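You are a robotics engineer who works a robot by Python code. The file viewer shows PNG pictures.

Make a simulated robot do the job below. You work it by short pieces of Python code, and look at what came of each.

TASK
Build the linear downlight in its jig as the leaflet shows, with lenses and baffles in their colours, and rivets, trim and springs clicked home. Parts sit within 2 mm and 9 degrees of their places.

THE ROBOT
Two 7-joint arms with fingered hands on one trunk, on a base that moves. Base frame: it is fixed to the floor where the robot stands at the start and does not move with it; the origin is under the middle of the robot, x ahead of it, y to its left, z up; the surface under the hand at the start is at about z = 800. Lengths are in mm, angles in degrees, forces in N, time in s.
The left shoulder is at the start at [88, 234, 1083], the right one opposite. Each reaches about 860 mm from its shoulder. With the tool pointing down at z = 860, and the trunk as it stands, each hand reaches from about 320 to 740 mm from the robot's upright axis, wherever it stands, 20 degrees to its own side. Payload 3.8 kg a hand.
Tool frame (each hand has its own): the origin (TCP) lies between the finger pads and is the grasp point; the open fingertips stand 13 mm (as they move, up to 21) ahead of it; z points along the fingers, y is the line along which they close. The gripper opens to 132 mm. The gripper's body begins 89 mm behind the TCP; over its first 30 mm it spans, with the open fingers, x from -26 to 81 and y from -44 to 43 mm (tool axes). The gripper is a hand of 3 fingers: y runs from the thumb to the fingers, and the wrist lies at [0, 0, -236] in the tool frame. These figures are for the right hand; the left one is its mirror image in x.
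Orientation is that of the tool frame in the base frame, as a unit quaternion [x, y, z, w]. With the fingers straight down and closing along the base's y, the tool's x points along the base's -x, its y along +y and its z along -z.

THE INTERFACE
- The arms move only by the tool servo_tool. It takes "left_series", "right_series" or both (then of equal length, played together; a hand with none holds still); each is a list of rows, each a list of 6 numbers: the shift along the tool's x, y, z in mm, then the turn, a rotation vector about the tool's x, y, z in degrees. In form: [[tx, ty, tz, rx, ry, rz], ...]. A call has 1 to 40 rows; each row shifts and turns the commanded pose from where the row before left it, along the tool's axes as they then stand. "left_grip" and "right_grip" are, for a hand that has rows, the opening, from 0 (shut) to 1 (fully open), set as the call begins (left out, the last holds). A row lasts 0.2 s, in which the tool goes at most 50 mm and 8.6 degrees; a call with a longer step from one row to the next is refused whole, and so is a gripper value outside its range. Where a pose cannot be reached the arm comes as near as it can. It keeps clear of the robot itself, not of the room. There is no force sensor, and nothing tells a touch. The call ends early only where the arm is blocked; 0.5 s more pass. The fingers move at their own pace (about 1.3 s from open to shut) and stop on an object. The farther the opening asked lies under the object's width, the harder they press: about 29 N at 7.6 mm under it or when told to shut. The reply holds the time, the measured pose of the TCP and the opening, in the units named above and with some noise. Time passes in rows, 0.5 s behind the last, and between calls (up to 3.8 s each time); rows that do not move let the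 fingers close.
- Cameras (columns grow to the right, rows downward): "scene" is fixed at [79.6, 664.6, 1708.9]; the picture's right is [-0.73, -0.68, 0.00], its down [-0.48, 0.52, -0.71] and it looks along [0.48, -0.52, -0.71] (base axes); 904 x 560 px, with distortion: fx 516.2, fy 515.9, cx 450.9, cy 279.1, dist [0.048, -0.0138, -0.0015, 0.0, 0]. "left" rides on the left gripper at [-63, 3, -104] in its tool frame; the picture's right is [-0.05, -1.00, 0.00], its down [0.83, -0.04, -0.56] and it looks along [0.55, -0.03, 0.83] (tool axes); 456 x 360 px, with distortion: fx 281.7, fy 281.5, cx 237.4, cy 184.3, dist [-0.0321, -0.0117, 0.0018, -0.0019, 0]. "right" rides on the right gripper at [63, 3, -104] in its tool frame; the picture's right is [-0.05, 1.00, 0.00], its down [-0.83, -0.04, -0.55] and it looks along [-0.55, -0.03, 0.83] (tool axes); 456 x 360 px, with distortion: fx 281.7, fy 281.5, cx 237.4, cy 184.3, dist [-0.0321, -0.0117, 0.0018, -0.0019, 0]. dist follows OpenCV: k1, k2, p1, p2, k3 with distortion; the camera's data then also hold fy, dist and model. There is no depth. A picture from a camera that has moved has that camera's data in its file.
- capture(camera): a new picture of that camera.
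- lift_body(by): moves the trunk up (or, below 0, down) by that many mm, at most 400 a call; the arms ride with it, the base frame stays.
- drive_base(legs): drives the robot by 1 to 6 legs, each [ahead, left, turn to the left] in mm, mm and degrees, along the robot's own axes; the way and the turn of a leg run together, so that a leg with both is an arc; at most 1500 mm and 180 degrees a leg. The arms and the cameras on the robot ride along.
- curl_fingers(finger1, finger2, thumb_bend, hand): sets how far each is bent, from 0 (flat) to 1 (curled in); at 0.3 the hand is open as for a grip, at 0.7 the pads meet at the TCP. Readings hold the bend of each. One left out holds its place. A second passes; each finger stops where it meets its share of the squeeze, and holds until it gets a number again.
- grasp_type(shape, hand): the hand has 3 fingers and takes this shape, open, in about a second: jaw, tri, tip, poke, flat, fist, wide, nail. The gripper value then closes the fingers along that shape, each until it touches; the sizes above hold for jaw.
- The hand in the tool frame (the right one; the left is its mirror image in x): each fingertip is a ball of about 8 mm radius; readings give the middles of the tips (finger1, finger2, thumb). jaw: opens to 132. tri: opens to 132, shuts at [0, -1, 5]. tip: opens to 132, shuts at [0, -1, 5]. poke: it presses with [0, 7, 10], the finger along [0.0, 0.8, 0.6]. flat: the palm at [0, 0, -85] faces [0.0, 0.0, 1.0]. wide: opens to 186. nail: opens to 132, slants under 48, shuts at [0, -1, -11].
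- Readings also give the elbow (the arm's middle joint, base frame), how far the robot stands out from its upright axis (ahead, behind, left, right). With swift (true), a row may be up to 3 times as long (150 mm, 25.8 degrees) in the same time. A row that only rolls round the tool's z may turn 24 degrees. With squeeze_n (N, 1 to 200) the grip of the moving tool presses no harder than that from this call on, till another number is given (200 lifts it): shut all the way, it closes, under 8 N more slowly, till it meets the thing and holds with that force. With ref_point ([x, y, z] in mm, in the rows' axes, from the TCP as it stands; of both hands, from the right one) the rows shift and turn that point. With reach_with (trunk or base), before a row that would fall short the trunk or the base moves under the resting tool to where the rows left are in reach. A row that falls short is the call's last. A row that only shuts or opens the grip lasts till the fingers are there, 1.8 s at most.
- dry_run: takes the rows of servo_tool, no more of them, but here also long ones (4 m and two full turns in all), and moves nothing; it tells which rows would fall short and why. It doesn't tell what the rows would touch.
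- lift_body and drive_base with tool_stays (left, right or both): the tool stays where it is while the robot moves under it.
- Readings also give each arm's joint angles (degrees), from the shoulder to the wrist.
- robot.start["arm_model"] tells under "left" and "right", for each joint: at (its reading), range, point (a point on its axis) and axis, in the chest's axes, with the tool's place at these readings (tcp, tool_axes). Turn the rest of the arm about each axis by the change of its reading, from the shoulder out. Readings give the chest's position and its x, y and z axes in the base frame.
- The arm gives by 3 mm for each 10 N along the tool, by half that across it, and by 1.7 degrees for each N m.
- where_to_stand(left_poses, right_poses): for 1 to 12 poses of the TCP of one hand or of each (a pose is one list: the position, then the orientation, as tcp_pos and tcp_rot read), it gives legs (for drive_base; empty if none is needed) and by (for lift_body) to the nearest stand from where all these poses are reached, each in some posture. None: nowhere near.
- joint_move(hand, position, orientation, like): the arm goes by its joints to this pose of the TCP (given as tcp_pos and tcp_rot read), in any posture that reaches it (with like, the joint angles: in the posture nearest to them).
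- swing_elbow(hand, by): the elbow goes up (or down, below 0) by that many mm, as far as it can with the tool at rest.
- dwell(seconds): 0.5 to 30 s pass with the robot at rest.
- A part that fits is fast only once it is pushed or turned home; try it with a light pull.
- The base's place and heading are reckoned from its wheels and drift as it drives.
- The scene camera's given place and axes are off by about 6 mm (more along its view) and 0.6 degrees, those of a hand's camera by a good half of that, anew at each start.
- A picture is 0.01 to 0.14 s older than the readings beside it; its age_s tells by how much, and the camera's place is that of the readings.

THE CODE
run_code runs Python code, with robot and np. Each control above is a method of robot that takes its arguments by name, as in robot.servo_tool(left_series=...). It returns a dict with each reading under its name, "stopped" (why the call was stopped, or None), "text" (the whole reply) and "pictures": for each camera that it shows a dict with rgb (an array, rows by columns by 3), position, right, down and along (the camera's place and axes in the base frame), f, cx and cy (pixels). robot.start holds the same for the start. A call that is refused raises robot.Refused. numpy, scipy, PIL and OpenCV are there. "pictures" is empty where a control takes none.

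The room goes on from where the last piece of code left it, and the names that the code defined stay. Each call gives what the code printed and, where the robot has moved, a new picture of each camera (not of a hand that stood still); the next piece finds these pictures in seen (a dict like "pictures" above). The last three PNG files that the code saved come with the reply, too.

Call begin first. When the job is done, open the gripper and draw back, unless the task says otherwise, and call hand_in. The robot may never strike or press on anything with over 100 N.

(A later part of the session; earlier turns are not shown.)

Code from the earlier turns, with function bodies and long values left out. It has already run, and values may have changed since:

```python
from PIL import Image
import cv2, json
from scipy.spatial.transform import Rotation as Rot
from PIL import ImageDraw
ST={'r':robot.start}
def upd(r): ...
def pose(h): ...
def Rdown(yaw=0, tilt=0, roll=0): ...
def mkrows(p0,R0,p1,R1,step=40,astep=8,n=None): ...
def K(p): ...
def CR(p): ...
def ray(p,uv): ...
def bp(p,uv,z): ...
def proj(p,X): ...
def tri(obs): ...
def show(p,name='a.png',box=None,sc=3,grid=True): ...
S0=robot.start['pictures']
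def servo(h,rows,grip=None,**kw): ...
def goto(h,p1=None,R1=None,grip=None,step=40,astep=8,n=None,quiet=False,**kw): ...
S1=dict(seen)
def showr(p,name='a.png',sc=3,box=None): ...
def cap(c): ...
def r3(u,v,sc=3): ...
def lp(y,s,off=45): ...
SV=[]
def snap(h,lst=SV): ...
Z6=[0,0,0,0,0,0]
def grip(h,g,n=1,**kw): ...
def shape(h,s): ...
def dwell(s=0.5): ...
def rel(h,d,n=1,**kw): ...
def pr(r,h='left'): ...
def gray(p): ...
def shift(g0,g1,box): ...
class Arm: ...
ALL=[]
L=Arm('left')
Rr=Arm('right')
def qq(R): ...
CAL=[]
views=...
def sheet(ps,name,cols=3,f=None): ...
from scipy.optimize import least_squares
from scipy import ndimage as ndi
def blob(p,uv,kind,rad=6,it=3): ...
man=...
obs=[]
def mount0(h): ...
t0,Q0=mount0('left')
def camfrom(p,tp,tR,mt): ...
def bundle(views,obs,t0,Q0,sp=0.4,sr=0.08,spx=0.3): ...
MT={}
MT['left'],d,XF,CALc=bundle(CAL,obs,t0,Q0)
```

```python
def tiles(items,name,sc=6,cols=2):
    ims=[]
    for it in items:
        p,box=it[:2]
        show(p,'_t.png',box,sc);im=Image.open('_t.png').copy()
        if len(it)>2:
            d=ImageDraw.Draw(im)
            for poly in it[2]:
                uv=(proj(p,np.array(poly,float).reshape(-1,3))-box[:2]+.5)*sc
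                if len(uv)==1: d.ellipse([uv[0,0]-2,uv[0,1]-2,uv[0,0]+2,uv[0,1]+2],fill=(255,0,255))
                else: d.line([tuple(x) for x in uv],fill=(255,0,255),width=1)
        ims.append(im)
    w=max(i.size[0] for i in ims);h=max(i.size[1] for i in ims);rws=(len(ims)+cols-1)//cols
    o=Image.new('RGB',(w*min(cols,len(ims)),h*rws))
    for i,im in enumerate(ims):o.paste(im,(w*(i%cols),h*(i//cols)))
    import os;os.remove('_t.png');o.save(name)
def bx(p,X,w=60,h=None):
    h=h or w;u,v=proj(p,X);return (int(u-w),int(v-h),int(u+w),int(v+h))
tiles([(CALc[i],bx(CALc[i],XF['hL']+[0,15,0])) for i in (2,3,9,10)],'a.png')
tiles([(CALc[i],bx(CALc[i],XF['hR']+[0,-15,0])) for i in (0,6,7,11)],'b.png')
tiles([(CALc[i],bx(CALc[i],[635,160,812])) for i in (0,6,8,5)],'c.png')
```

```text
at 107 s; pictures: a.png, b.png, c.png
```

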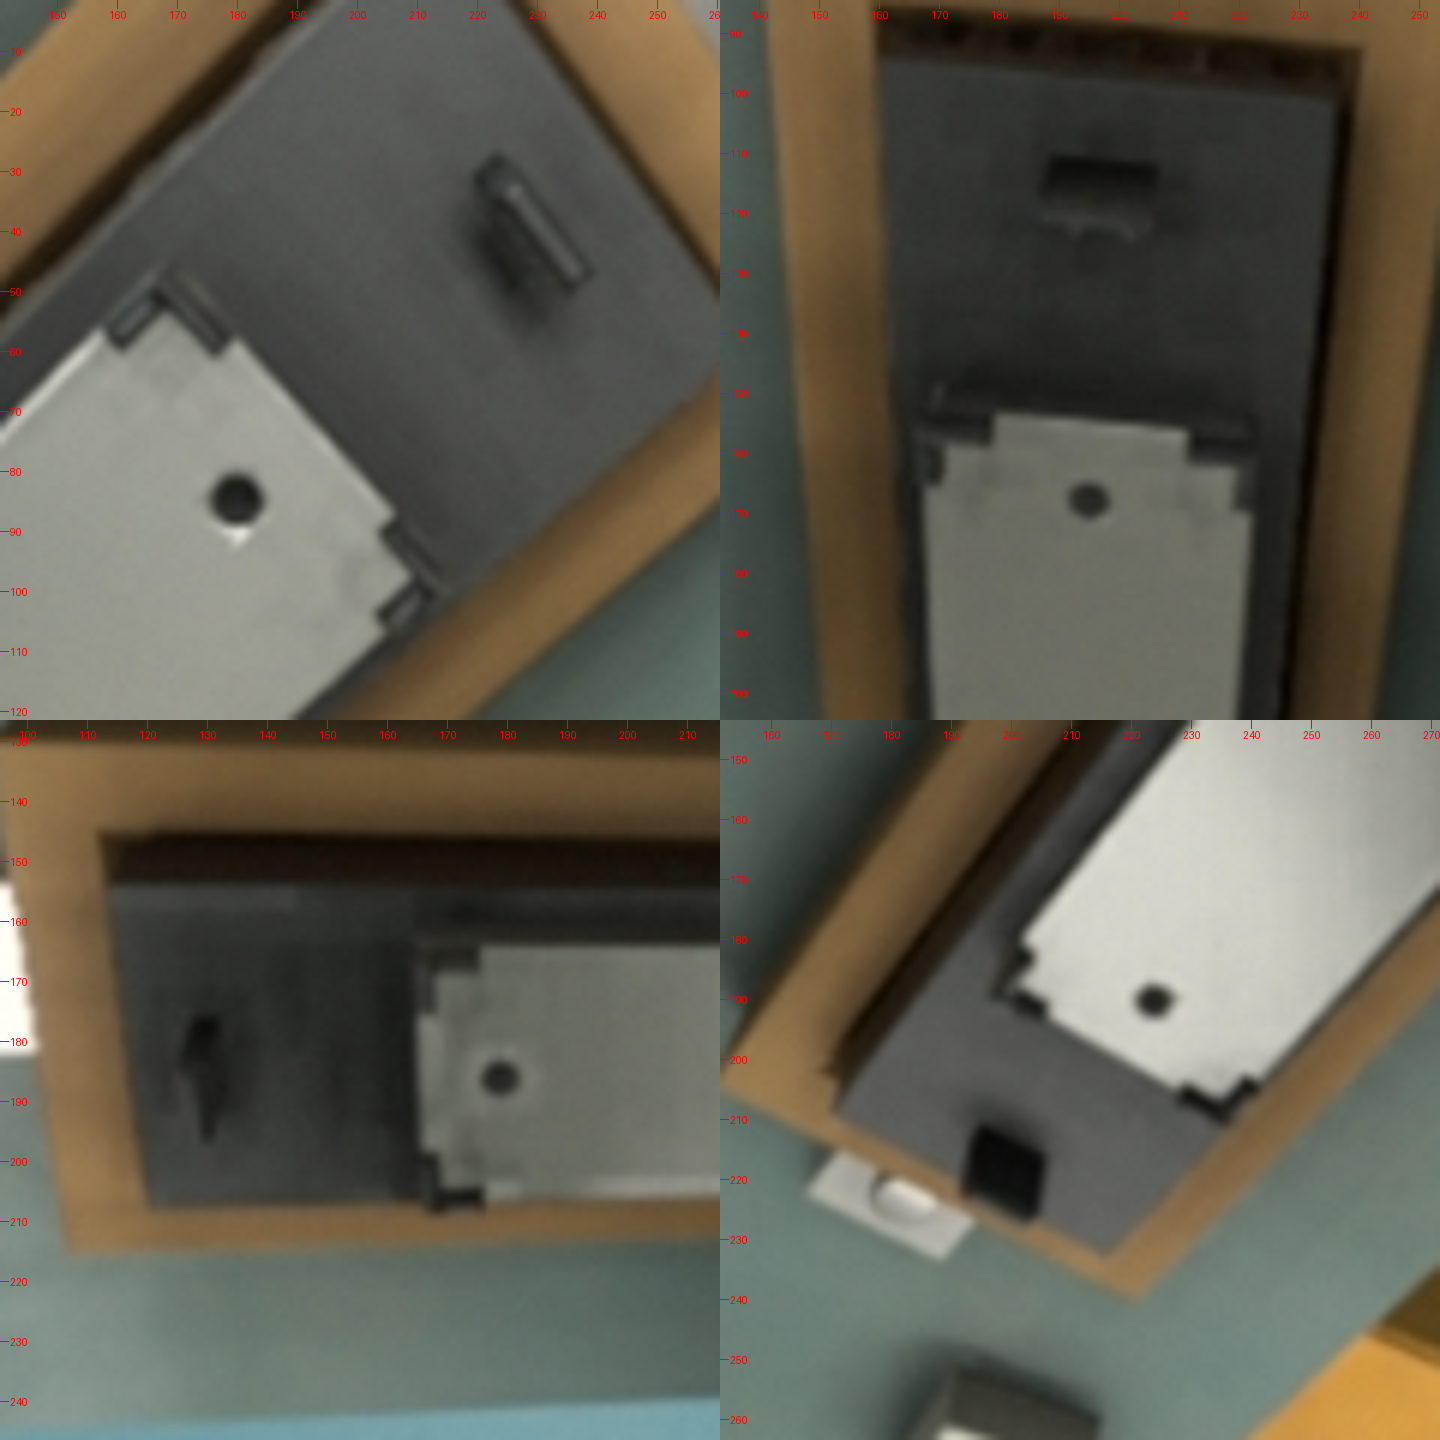

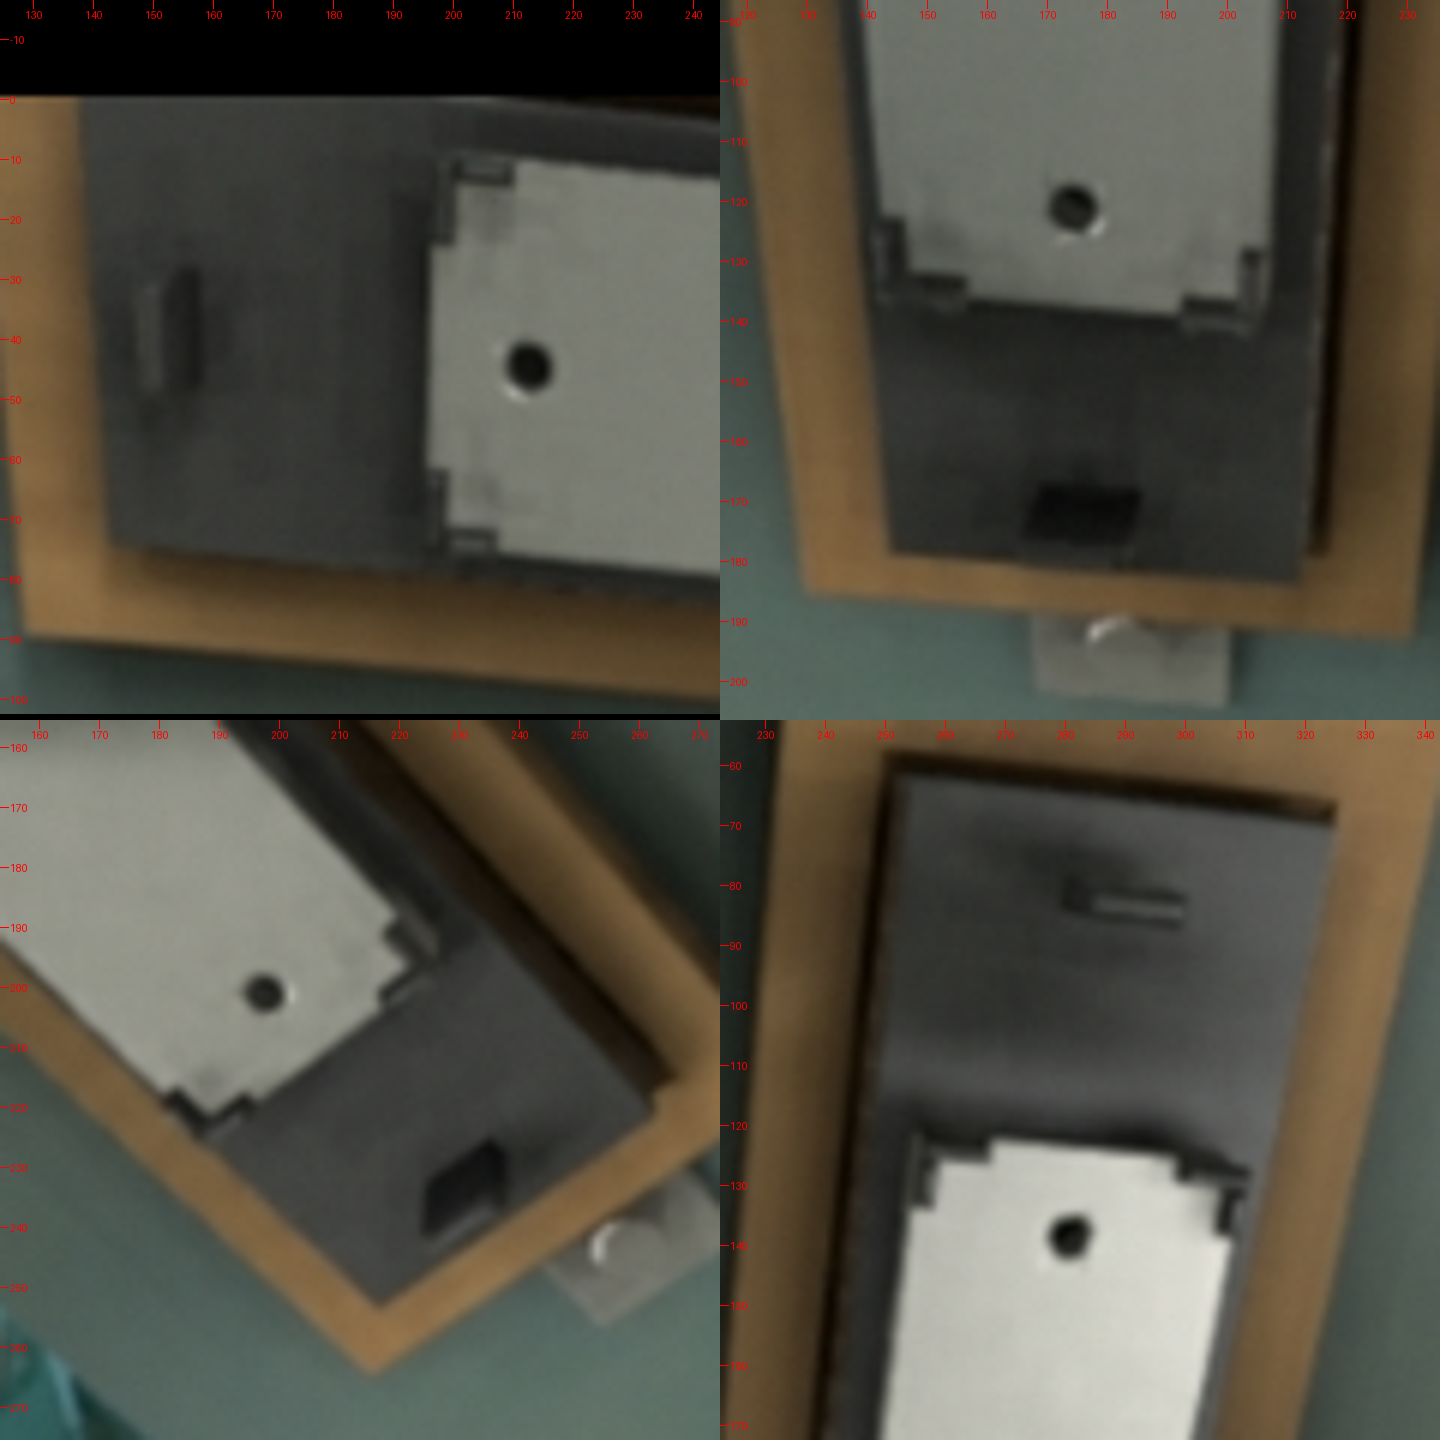

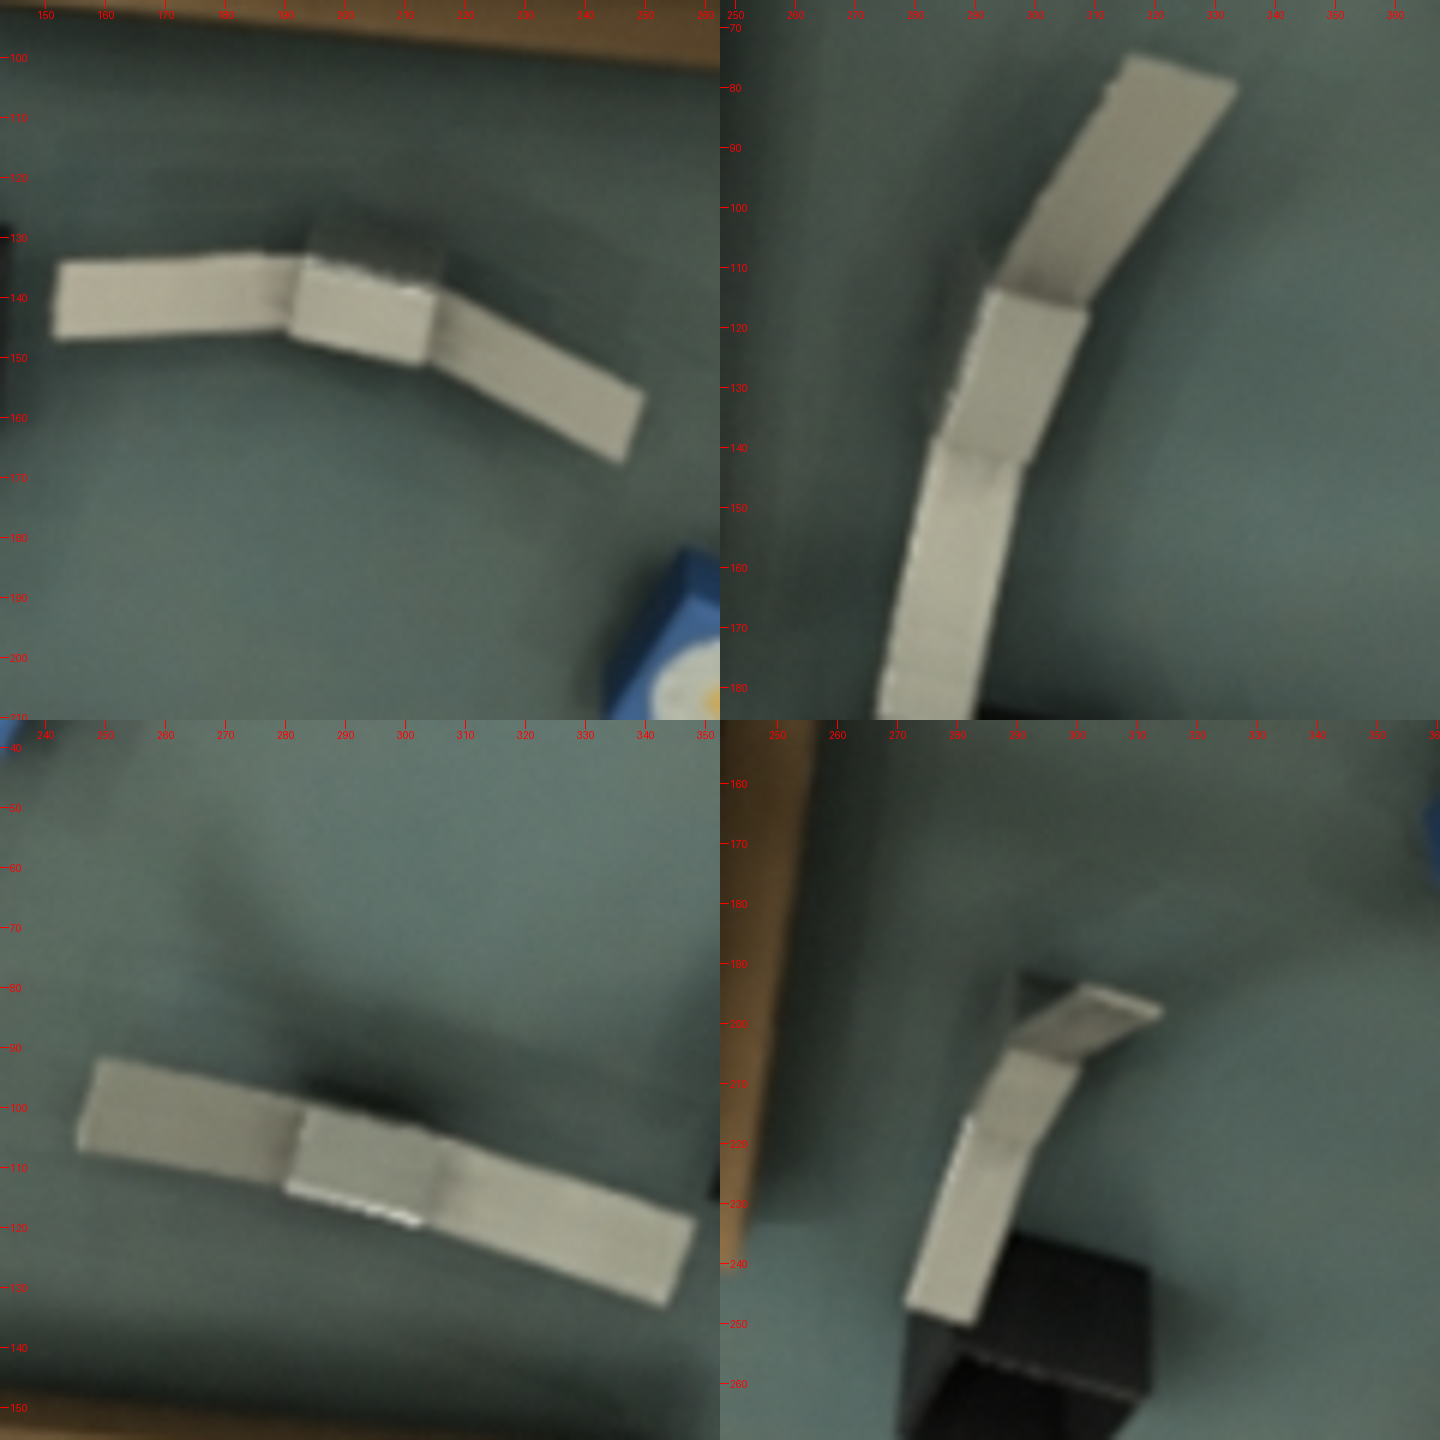

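```python
def setjig(hR,hL):
    global JO,JR,JYAW
    JO=(hR+hL)/2;u=(hL-hR);u[2]=0;u/=np.linalg.norm(u)
    JR=np.array([[u[1],-u[0],0],u,[0,0,1]]).T;JYAW=np.degrees(np.arctan2(-u[0],u[1]))
def J(a,b=None,c=None):
    v=np.array(a if b is None else [a,b,c],float);return JO+v@JR.T
def iJ(X): return (np.array(X,float)-JO)@JR
setjig(XF['hR'],XF['hL']);print(JO,JYAW)
def T(*a):
    X,e=tri([(CALc[i],uv) for i,uv in a]);print(X,'jig',iJ(X),e);return X
print('tabL top');T((2,(231.3,40.5)),(3,(196,122)),(10,(199,225.5)))
print('tabR top');T((0,(149.5,41)),(6,(175.5,178.5)),(7,(231.5,239.5)),(11,(292,83.5)))
print('base corner');T((0,(143,74.5)),(6,(213,183.5)),(7,(263,220.5)))
T((6,(144,178.5)),(7,(216.5,253.5)),(11,(325,70)))
print('jig corner');T((0,(128.5,89)),(6,(231.5,193)))
T((6,(129.5,185.5)),(7,(215.5,264.5)))
print('platform edges',iJ(bp(CALc[6],[(140,100),(208,100),(174,138),(147,131.5),(202,135.5)],832.4)))
print('spring')
T((0,(192.5,133)),(6,(292.5,138)),(8,(302.5,119.5)))
T((0,(215.5,138.3)),(6,(302,113.5)),(8,(280,113.5)))
T((0,(213.3,151.3)),(6,(319,117.5)),(8,(283,99)))
T((0,(250,156)),(6,(325.5,74.3)),(8,(245.3,107)))
T((0,(246.5,167.8)),(6,(344,80)),(8,(248.7,91.5)))
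T((0,(152.5,134)),(8,(343.5,133.3)),(5,(271,247)))
def ortho(p,c,z,w=40,res=0.1,ang=0,h=None):
    h=h or w
    a=np.arange(-w,w,res)+res/2;b=np.arange(-h,h,res)+res/2;A,B=np.meshgrid(a,b)
    # picture: right = -y, up = +x
    ca,sa=np.cos(np.radians(ang)),np.sin(np.radians(ang))
    lx,ly=-B,-A
    X=np.c_[(c[0]+ca*lx-sa*ly).ravel(),(c[1]+sa*lx+ca*ly).ravel(),np.full(A.size,z)]
    uv=proj(p,X).astype(np.float32).reshape(A.shape+(2,))
    return cv2.remap(p['rgb'],uv[...,0],uv[...,1],cv2.INTER_CUBIC)
tiles([(CALc[i],bx(CALc[i],XF['white'],30)) for i in (2,3,4)]+[(CALc[2],(340,45,420,135)),(CALc[10],(15,0,115,90)),(CALc[4],(335,90,420,170))],'a.png',6,3)
```

```text
[564.   270.8  832.44] -2.669866088720471
tabL top
[570.39 406.24 838.97] jig [  0.08 135.59   6.53] [array([-0.3,  0.3]), array([-1. , -0.1]), array([-0.7, -0.2])]
tabR top
[558.17 134.88 837.86] jig [   0.51 -136.05    5.41] [array([ 0.7, -0.4]), array([-0.8,  0.9]), array([-0.1, -0.4]), array([-0.9, -0.3])]
base corner
[578.61 125.46 826.06] jig [  21.37 -144.5    -6.38] [array([0.1, 0.3]), array([-0.5, -0.2]), array([0.3, 0. ])]
[536.88 127.11 826.41] jig [ -20.39 -144.8    -6.03] [array([-0., -0.]), array([ 0.3, -0.1]), array([0.3, 0.2])]
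jig corner
[590.62 111.57 815.8 ] jig [  34.01 -157.82  -16.64] [array([-0.2,  0.3]), array([-0.2, -0.2])]
[523.35 115.05 816.92] jig [ -33.34 -157.47  -15.52] [array([ 0.2, -0.3]), array([0. , 0.3])]
platform edges [[ -16.72  -94.16   -0.04]
 [  16.81  -90.97   -0.04]
 [  -0.36 -113.2    -0.04]
 [ -14.46 -110.8    -0.04]
 [  14.47 -110.31   -0.04]]
spring
[622.08 152.78 814.87] jig [  63.52 -115.19  -17.58] [array([0.8, 3.2]), array([-6.2,  0.5]), array([-0. , -2.3])]
[625.09 168.91 815.6 ] jig [ 65.77 -98.94 -16.84] [array([0.3, 3.3]), array([-6.2, -0. ]), array([-0. , -1.9])]
[634.84 167.82 817.12] jig [ 75.57 -99.57 -15.32] [array([0.7, 3.2]), array([-6.2, -0.3]), array([ 0.6, -1.8])]
[629.94 193.67 830.06] jig [ 69.46 -73.98  -2.38] [array([0.3, 2.7]), array([-6.1,  0.7]), array([-0.4, -1.8])]
[639.29 191.97 830.61] jig [ 78.89 -75.24  -1.83] [array([0.4, 2.8]), array([-6.2,  0.1]), array([-0. , -1.7])]
[615.64 127.75 828.73] jig [  58.25 -140.49   -3.71] [array([-0.2, -0. ]), array([-0.2, -0.1]), array([-0. ,  0.1])]
at 107 s; pictures: a.png
```

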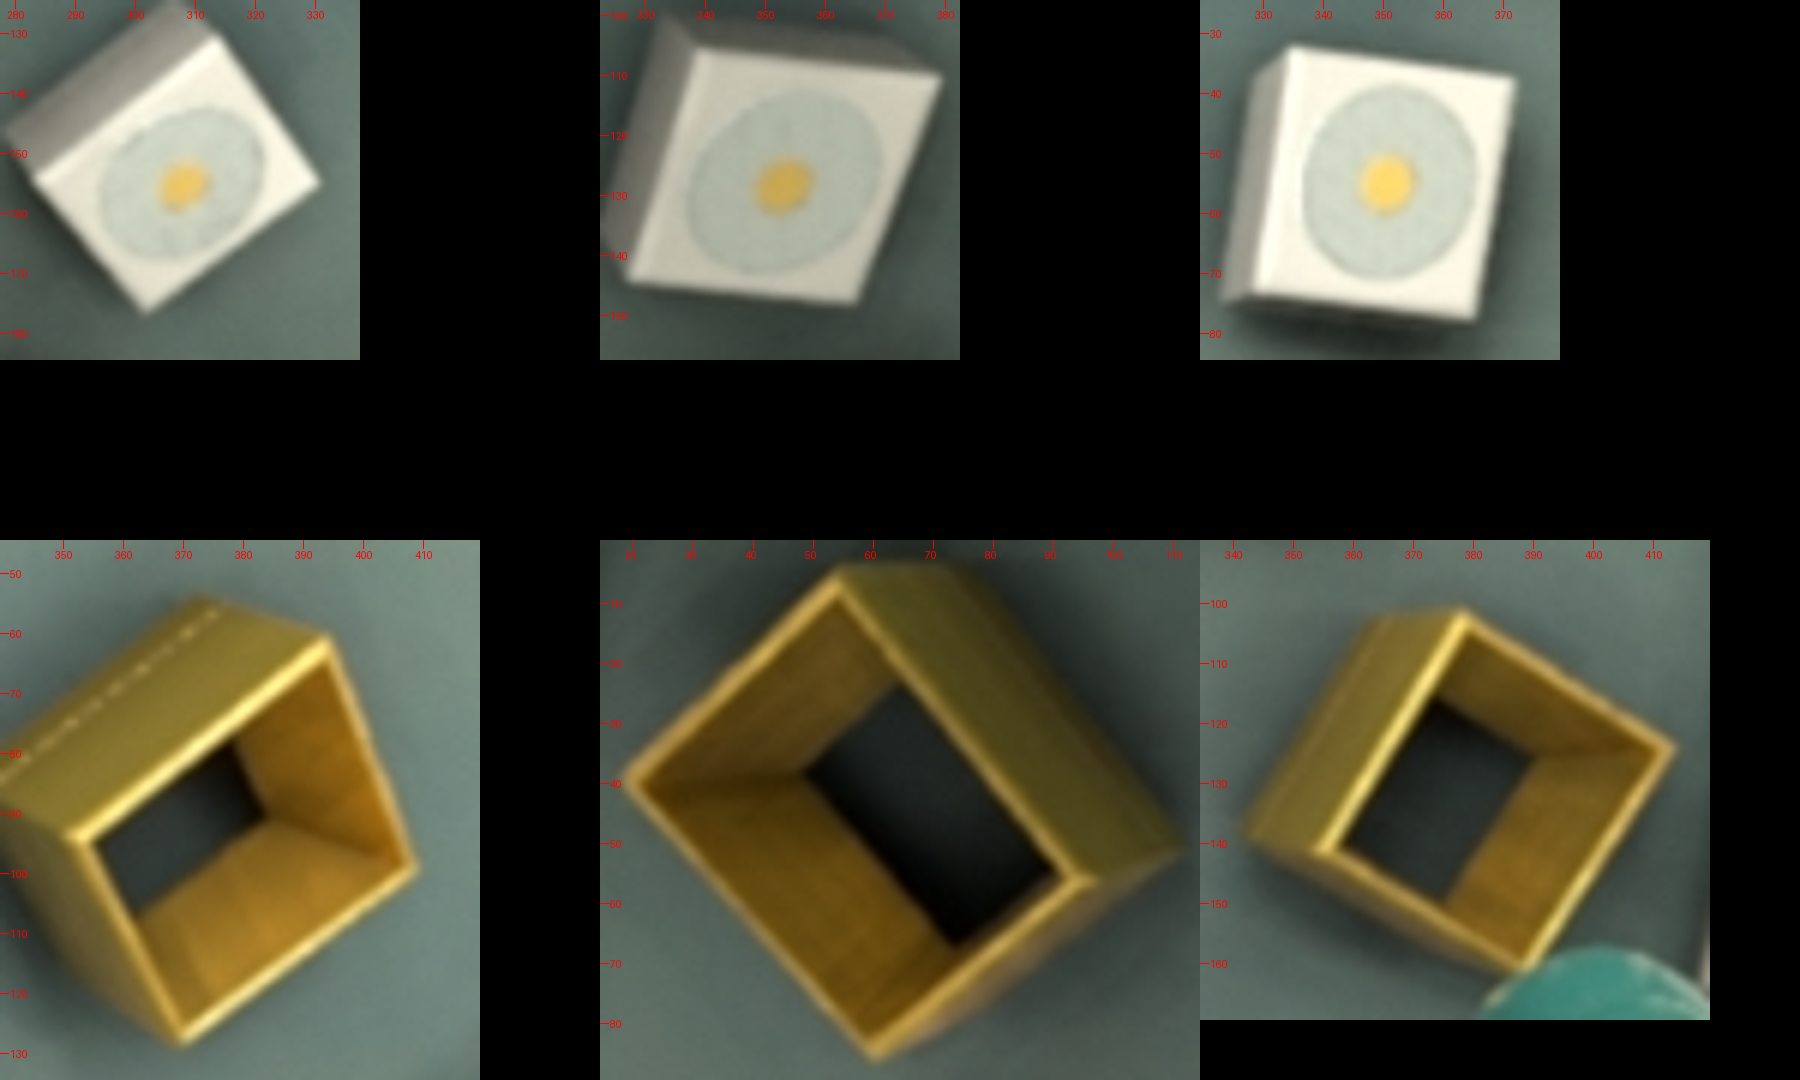

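```python
def edgepts(p,A,B,srch=3,n=None,trim=0.12,mask=None,pol=0,chan=None):
    # find picture edge points near 3D segment A-B; returns (s, uv, strength)
    a,b=proj(p,A),proj(p,B);Lp=np.linalg.norm(b-a)
    if not np.isfinite(Lp) or Lp<3 or Lp>2000: return []
    n=n or int(max(3,min(40,Lp/2)));im=p['rgb'].astype(np.float32) if chan is None else chan(p['rgb'].astype(np.float32))[...,None]
    ss=np.linspace(trim,1-trim,n);P=proj(p,A+np.outer(ss,B-A));t=(b-a)/Lp;nn=np.array([t[1],-t[0]])
    o=np.arange(-srch-1,srch+1.01,0.25);out=[]
    for s,q in zip(ss,P):
        if not(4<q[0]<im.shape[1]-5 and 4<q[1]<im.shape[0]-5):continue
        if mask is not None and mask[int(q[1]),int(q[0])]:continue
        pr_=0
        for k in(-1,0,1):
            Q=q+np.outer(o,nn)+k*t
            pr_=pr_+np.stack([ndi.map_coordinates(im[...,c],[Q[:,1],Q[:,0]],order=1,mode='nearest') for c in range(im.shape[2])],1)/3
        g=(pr_[8:]-pr_[:-8])
        g=np.linalg.norm(g,axis=1) if not pol else np.clip(pol*g.mean(1),0,None)
        oo=o[4:-4];i=int(np.argmax(g))
        if i in(0,len(g)-1) or g[i]<8:continue
        w=np.clip(g-0.6*g[i],0,None)*(abs(oo-oo[i])<=1.5)
        out.append((s,q+nn*(w*oo).sum()/w.sum(),g[i]))
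    return out
def fitmodel(views,model,x0,srchs=(4,2,1.5),prior=None,masks=None,v=True,**kw):
    # model(x,view)-> list of (A,B[,pol]) 3D segments
    x=np.array(x0,float)
    for sr in srchs:
        E=[]
        for i,p in enumerate(views):
            for j,sg in enumerate(model(x,p)):
                e=edgepts(p,np.array(sg[0]),np.array(sg[1]),sr,mask=None if masks is None else masks[i],pol=sg[2] if len(sg)>2 else 0,**kw)
                if e:E.append((i,j,np.array([k[0] for k in e]),np.array([k[1] for k in e])))
        def f(x):
            r=[];M=[model(x,p) for p in views]
            for i,j,ss,uv in E:
                A,B=map(np.array,M[i][j][:2]);P=proj(views[i],A+np.outer(ss,B-A));P2=proj(views[i],A+np.outer(ss+0.01,B-A))
                t=P2-P;t/=np.linalg.norm(t,axis=1)[:,None]
                r.append(((uv-P)*np.c_[t[:,1],-t[:,0]]).sum(1))
            if prior is not None:r.append(0.3*(x-x0)/np.array(prior))
            return np.concatenate(r)
        s=least_squares(f,x,loss='cauchy',f_scale=0.5,diff_step=None,x_scale=1.0);x=s.x
    if v:print('fit',x,'n',len(s.fun),'med|r|',round(float(np.median(abs(s.fun))),2))
    return x
def rect(c,yaw,a,b=None):
    b=a if b is None else b
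    R=Rot.from_euler('z',yaw,degrees=True)
    return np.array(c,float)+R.apply([[a/2,b/2,0],[-a/2,b/2,0],[-a/2,-b/2,0],[a/2,-b/2,0]])
def segs(P): return [(P[i],P[(i+1)%len(P)]) for i in range(len(P))]
def loop(P): return np.vstack([P,P[:1]])
print(bp(CALc[4],[(334.5,32),(372.3,37.7),(365.5,78),(328,73.3)],814.9))
print('lens bottom');T((4,(323,75)),(2,(278,146.5)),(3,(322.3,136)))
x=fitmodel([CALc[i] for i in(1,2,3,4,10,12)],lambda x,p:segs(rect(x[:3],x[3],x[4],x[5])),[666.75,398,814.9,-4,25,25])
x=fitmodel([CALc[i] for i in(0,3,4,6,11,12)],lambda x,p:segs(rect(x[:3],x[3],x[4],x[5])),[683.8,209.8,814.9,-25,25,25])
T((2,(394.5,60.5)),(10,(60.5,86)));T((2,(409.5,99.5)),(10,(18.5,39.5)));T((2,(370,129.5)),(10,(54.5,3.5)));T((2,(349.5,93.5)),(10,(97,56)))
T((2,(372,53)),(10,(81,73)))
print('spring')
T((0,(192.5,133)),(6,(282.5,138)),(8,(302.5,119.5)))
T((0,(215.5,138.3)),(6,(292,113.5)),(8,(280,113.5)))
T((0,(213.3,151.3)),(6,(309,117.5)),(8,(283,99)))
T((0,(250,156)),(6,(315.5,74.3)),(8,(245.3,107)))
T((0,(246.5,167.8)),(6,(334,80)),(8,(248.7,91.5)))
```

```text
[[654.06 411.7  814.9 ]
 [680.25 410.21 814.9 ]
 [679.17 384.14 814.9 ]
 [652.64 385.38 814.9 ]]
lens bottom
[653.2  385.9  801.45] jig [ 83.75 119.13 -30.99] [array([-0.3,  0.2]), array([ 0.3, -0.2]), array([0.2, 0.2])]
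fit [666.74 398.05 813.86  -2.65  26.24  26.18] n 390 med|r| 0.09
fit [683.84 209.86 813.95 -23.14  26.21  26.03] n 312 med|r| 0.13
[805.46 556.79 552.36] jig [ 227.88  296.92 -280.09] [array([-25.2,   6. ]), array([-17. ,  15.9])]
[853.7  517.95 593.04] jig [ 277.88  260.38 -239.4 ] [array([-33.7,  12.8]), array([-19.4,  30.4])]
[786.4  426.34 670.18] jig [ 214.92  165.73 -162.26] [array([-39.2,  15.3]), array([-26.8,  40.2])]
[747.87 453.46 629.55] jig [ 175.17  191.02 -202.89] [array([-29.8,   7. ]), array([-22.9,  20.4])]
[801.52 549.8  496.75] jig [ 224.27  289.76 -335.69] [array([-24.6,   7.8]), array([-16.2,  16.7])]
spring
[620.23 152.13 813.2 ] jig [  61.7  -115.93  -19.24] [array([ 0.1, -0.2]), array([0.2, 0.2]), array([-0., -0.])]
[623.39 168.39 813.84] jig [ 64.1  -99.54 -18.6 ] [array([-0.3,  0.1]), array([ 0.2, -0.4]), array([0. , 0.2])]
[633.29 167.24 815.17] jig [  74.04 -100.22  -17.27] [array([0.1, 0.1]), array([ 0.2, -0.7]), array([0.7, 0.3])]
[628.61 193.39 828.37] jig [ 68.15 -74.32  -4.08] [array([-0. , -0.2]), array([0.2, 0.3]), array([-0.2,  0. ])]
[638.1  191.65 828.72] jig [ 77.71 -75.62  -3.72] [array([-0.,  0.]), array([ 0.1, -0.3]), array([0.2, 0.1])]
at 107 s; pictures: none, as the robot has not moved
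```

```python
print(bp(CALc[2],[(394.5,60.5),(409.5,99.5),(370,129.5),(349.5,93.5)],824))
print(bp(CALc[10],[(60.5,86),(18.5,39.5),(54.5,3.5),(97,56)],824))
print(bp(CALc[4],[(378.5,101),(414,124),(388,163),(353.5,142)],824))
def sq_from(P):
    c=P.mean(0);d=P-c;a=np.angle(np.sum(((d[:,0]+1j*d[:,1]))**4))/4;return c,(np.degrees(a)-45+45)%90-45
c,a=sq_from(bp(CALc[4],[(378.5,101),(414,124),(388,163),(353.5,142)],824));print(c,a)
xb=fitmodel([CALc[i] for i in(1,2,4,10,11,12)],lambda x,p:[s+(0,) for s in segs(rect(x[:3],x[3],x[4]))],list(c)+[a,31])
P=rect(xb[:3],xb[3],xb[4]);Pb=P.copy();Pb[:,2]=800.5
tiles([(CALc[i],bx(CALc[i],xb[:3],45),[loop(P),loop(Pb)]) for i in (1,2,4,10)],'a.png',8)
```

```text
[[646.23 471.35 824.  ]
 [676.75 469.55 824.  ]
 [675.71 439.46 824.  ]
 [643.5  440.47 824.  ]]
[[685.47 368.03 824.  ]
 [712.6  354.97 824.  ]
 [699.94 327.3  824.  ]
 [672.47 340.43 824.  ]]
[[686.11 368.83 824.  ]
 [713.77 355.44 824.  ]
 [699.89 327.51 824.  ]
 [672.86 340.68 824.  ]]
[693.16 348.11 824.  ] -25.86577018914951
fit [692.88 348.13 824.58 -25.61  27.21] n 367 med|r| 0.21
at 107 s; pictures: a.png
```

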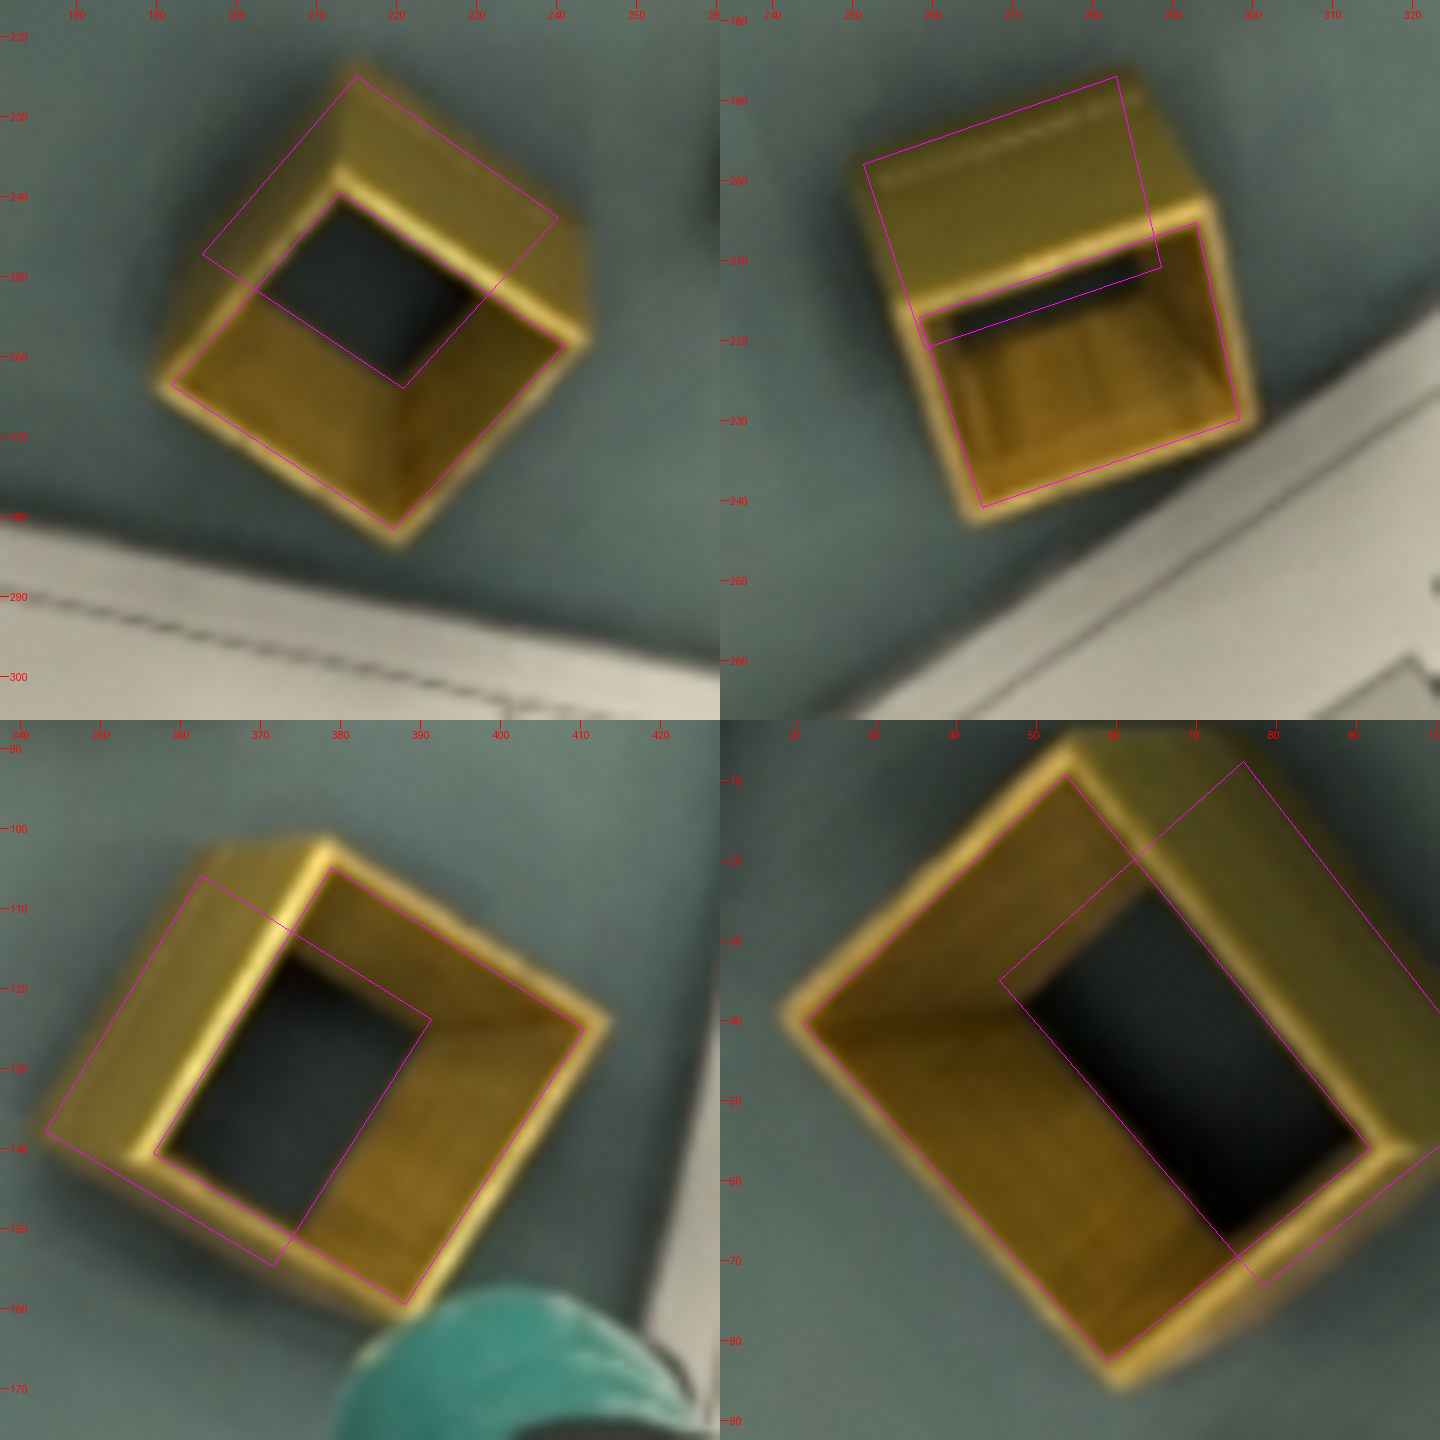

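```python
pR=SV[-1]
print('table edge',bp(pR,[r3(1140,610),r3(1290,1060),r3(1185,620),r3(1320,1060)],800))
print('parts',bp(pR,[r3(752,630),r3(1052,610)],814),bp(pR,r3(1085,925),824))
print('leaflet bottom',bp(pR,[r3(275,560),r3(1080,557)],802))
sc=S0['scene']
print('floor',bp(sc,[(518,395),(618,335),(680,330),(580,290),(486,517),(405,548),(383,466)],0))
print('stool',bp(sc,[(430,472),(470,447),(385,455)],600))
L.go([520,300,1000],Rdown(0))
Rr.go([480,-350,1000],Rdown(0))
print(ST['r']['text'])
```

```text
table edge [[ 647.41 -854.26  800.  ]
 [ 445.14 -844.73  800.  ]
 [ 640.3  -875.66  800.  ]
 [ 443.76 -857.19  800.  ]]
parts [[ 640.47 -651.    814.  ]
 [ 643.11 -800.66  814.  ]] [ 498.91 -765.93  824.  ]
leaflet bottom [[ 700.56 -403.11  802.  ]
 [ 679.62 -832.18  802.  ]]
floor [[  629.75  -304.3      0.  ]
 [  501.69  -823.08     0.  ]
 [  325.83 -1024.28     0.  ]
 [  762.66  -939.03     0.  ]
 [  431.04   121.74     0.  ]
 [  554.23   359.61     0.  ]
 [  797.39   233.11     0.  ]]
stool [[459.14 323.5  600.  ]
 [433.13 219.68 600.  ]
 [561.28 364.46 600.  ]]
l cmd [ 520.03  299.99 1000.08] meas-cmd [0.17 0.31 0.82] rot [0.11 0.1  0.33] gap 131.5 t 109.5
r cmd [ 479.56 -349.98  999.35] meas-cmd [-0.26  0.18 -0.25] rot [-0.02 -0.01 -0.04] gap 131.7 t 111.5
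time: 111.5
left_tcp_pos: [520.3, 300.0, 1001.2]
left_tcp_rot: [0.002, 1.0, 0.002, 0.0]
left_finger_gap: 131.5
left_shape: jaw
left_bend: [0.3, 0.3, 0.3]
left_fingertips: [[-12.7, 73.4, 4.1], [12.1, 73.7, 4.4], [-0.4, -74.4, 3.5]]
left_joint angles: [122.7, 82.1, -76.4, 94.9, -73.1, 99.6, -48.1]
left_elbow: [284.7, 469.9, 1179.1]
right_tcp_pos: [479.3, -349.8, 999.1]
right_tcp_rot: [0.0, 1.0, -0.001, 0.0]
right_finger_gap: 131.7
right_shape: jaw
right_bend: [0.3, 0.3, 0.3]
right_fingertips: [[12.2, 74.0, 5.0], [-11.7, 74.1, 4.7], [0.6, -75.1, 4.0]]
right_joint angles: [116.6, 92.7, -70.1, 102.2, -72.5, 100.9, 128.7]
right_elbow: [235.7, -509.6, 1170.2]
right joints allow a turn about the tool's z of: [40.0, -300.0]
trunk travel left (down, up): [-375.0, 107.0]
robot x, y, heading: [1.6, 1.1, 0.2]
stands out: [608.0, 280.0, 544.0, 580.0]
chest position: [41.9, -0.2, 1074.1]
chest axes: [[0.8933, 0.0, -0.4495], [0.0, 1.0, 0.0002], [0.4495, -0.0002, 0.8933]]
at 112 s; pictures: scene, right, left
```

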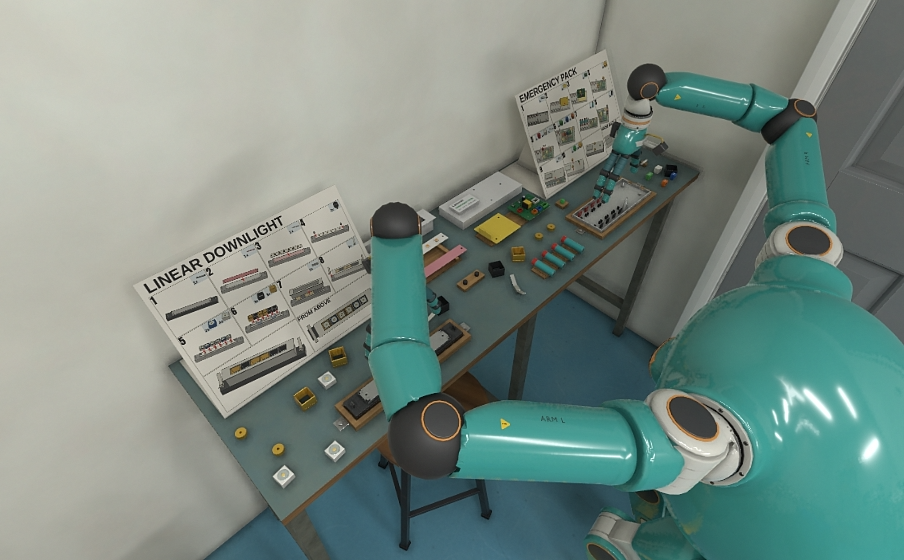

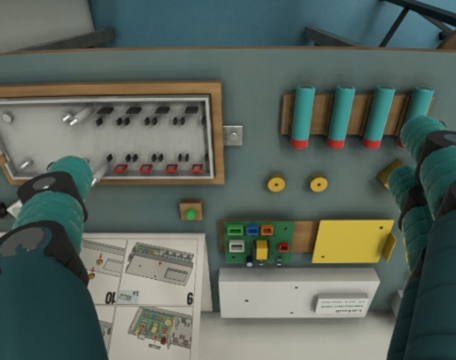

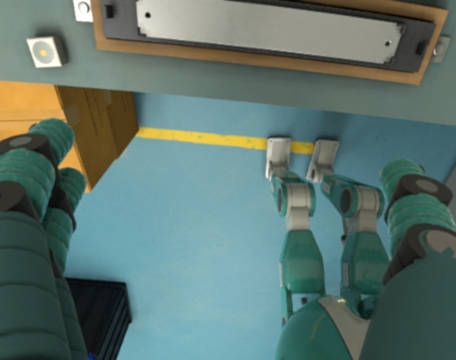

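```python
def drive(legs,**kw):
    r=upd(robot.drive_base(legs=legs,**kw));L.sync();Rr.sync()
    print(r['robot x, y, heading'],r['stands out'],r['left_tcp_pos'],r['right_tcp_pos'],r['time']);return r
r=drive([[0,-230,0],[130,0,0]])
for p,R in [([643,-800,810],Rdown(0)),([643,-800,810],Rdown(-90)),([499,-766,815],Rdown(-45)),([640,-651,810],Rdown(-30)),([540,0,815],Rdown(0)),([540,0,815],Rdown(-90))]:
    print(p,Rr.dry(p,R))
```

```text
STOPPED: stopped in leg 1: the robot was blocked (the scanner: something stands in an arm's way); the commanded pose is now the measured one
[0.5, -153.2, -0.1] [608.0, 280.0, 545.0, 580.0] [520.0, 144.1, 1000.0] [478.3, -506.2, 999.7] 117.7
[643, -800, 810] right hand would fall short: row 4 (row 4: the arm is stretched; short by 85.0 mm and 0.0 degrees; no clear posture reaches the last pose from here; it does with the base 200.0 mm ahead and 0.0 to the left; it does with the tool turned by [-21.0, -21.0, 0.0] degrees about the base axes; with reach_with the robot looks for a place from which the rows are in reach)
[643, -800, 810] right hand would fall short: row 4 (row 4: the arm is stretched; short by 86.0 mm and 20.0 degrees; no clear posture reaches the last pose from here; it does with the base 200.0 mm ahead and 0.0 to the left; it does with the tool turned by [-21.0, -21.0, 0.0] degrees about the base axes; with reach_with the robot looks for a place from which the rows are in reach)
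[499, -766, 815] every row is in reach
[640, -651, 810] every row is in reach
[540, 0, 815] every row is in reach
[540, 0, 815] right hand would fall short: row 2, 3, 4 (row 2: joint 3, 7 at its end (1 is at the shoulder); short by 10.0 mm and 2.0 degrees; another posture of the arm reaches the last pose; with reach_with the robot looks for a place from which the rows are in reach)
at 118 s; pictures: scene, right, left
```

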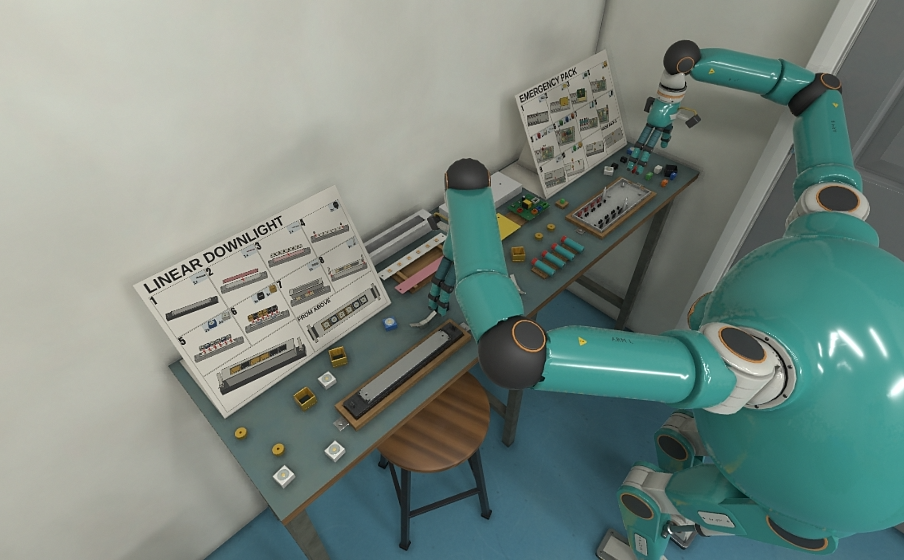

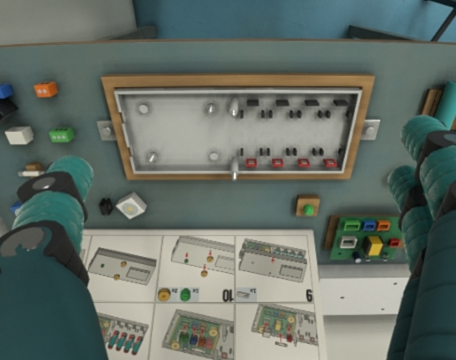

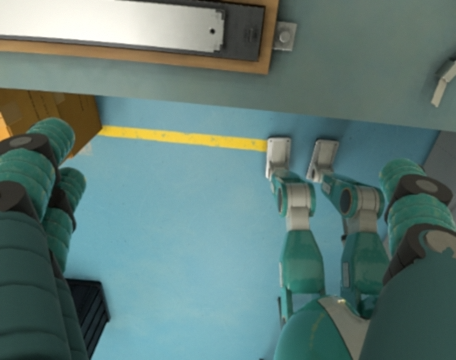

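```python
print(ST['r']['text'])
def fix(p,which='cmd'):
    q=camfrom(p,p[which][0],p[which][1],MT[p['hand']]);return q
L.go([430,100,1050],Rdown(80,45));pa=fix(L.snap())
show(pa,'a.png',sc=3)
sc=cap('scene');show(sc,'b.png',(580,0,904,400),3)
```

```text
time: 117.7
left_tcp_pos: [520.0, 144.1, 1000.0]
left_tcp_rot: [0.002, 1.0, 0.002, 0.0]
left_finger_gap: 131.5
left_shape: jaw
left_bend: [0.3, 0.3, 0.3]
left_fingertips: [[-12.7, 73.4, 4.1], [12.1, 73.7, 4.4], [-0.4, -74.4, 3.5]]
left_joint angles: [122.7, 82.1, -76.4, 94.9, -73.1, 99.6, -48.1]
left_elbow: [285.2, 318.4, 1179.5]
right_tcp_pos: [478.3, -506.2, 999.7]
right_tcp_rot: [0.0, 1.0, 0.0, 0.0]
right_finger_gap: 131.7
right_shape: jaw
right_bend: [0.3, 0.3, 0.3]
right_fingertips: [[12.2, 74.0, 5.0], [-11.7, 74.1, 4.7], [0.6, -75.1, 4.0]]
right_joint angles: [116.6, 92.7, -70.1, 102.2, -72.4, 100.9, 128.6]
right_elbow: [232.2, -664.4, 1173.0]
trunk travel left (down, up): [-376.0, 106.0]
robot x, y, heading: [0.5, -153.2, -0.1]
stands out: [608.0, 280.0, 545.0, 580.0]
chest position: [40.9, -154.5, 1075.7]
chest axes: [[0.8933, -0.0006, -0.4495], [0.0007, 1.0, 0.0], [0.4495, -0.0003, 0.8933]]
stopped in leg 1: the robot was blocked (the scanner: something stands in an arm's way); the commanded pose is now the measured one
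l cmd [ 430.94   99.53 1049.8 ] meas-cmd [ 0.76 -0.33 -0.4 ] rot [-0.13  0.08  0.05] gap 131.5 t 120.6
at 121 s; pictures: scene, left, a.png, b.png
```

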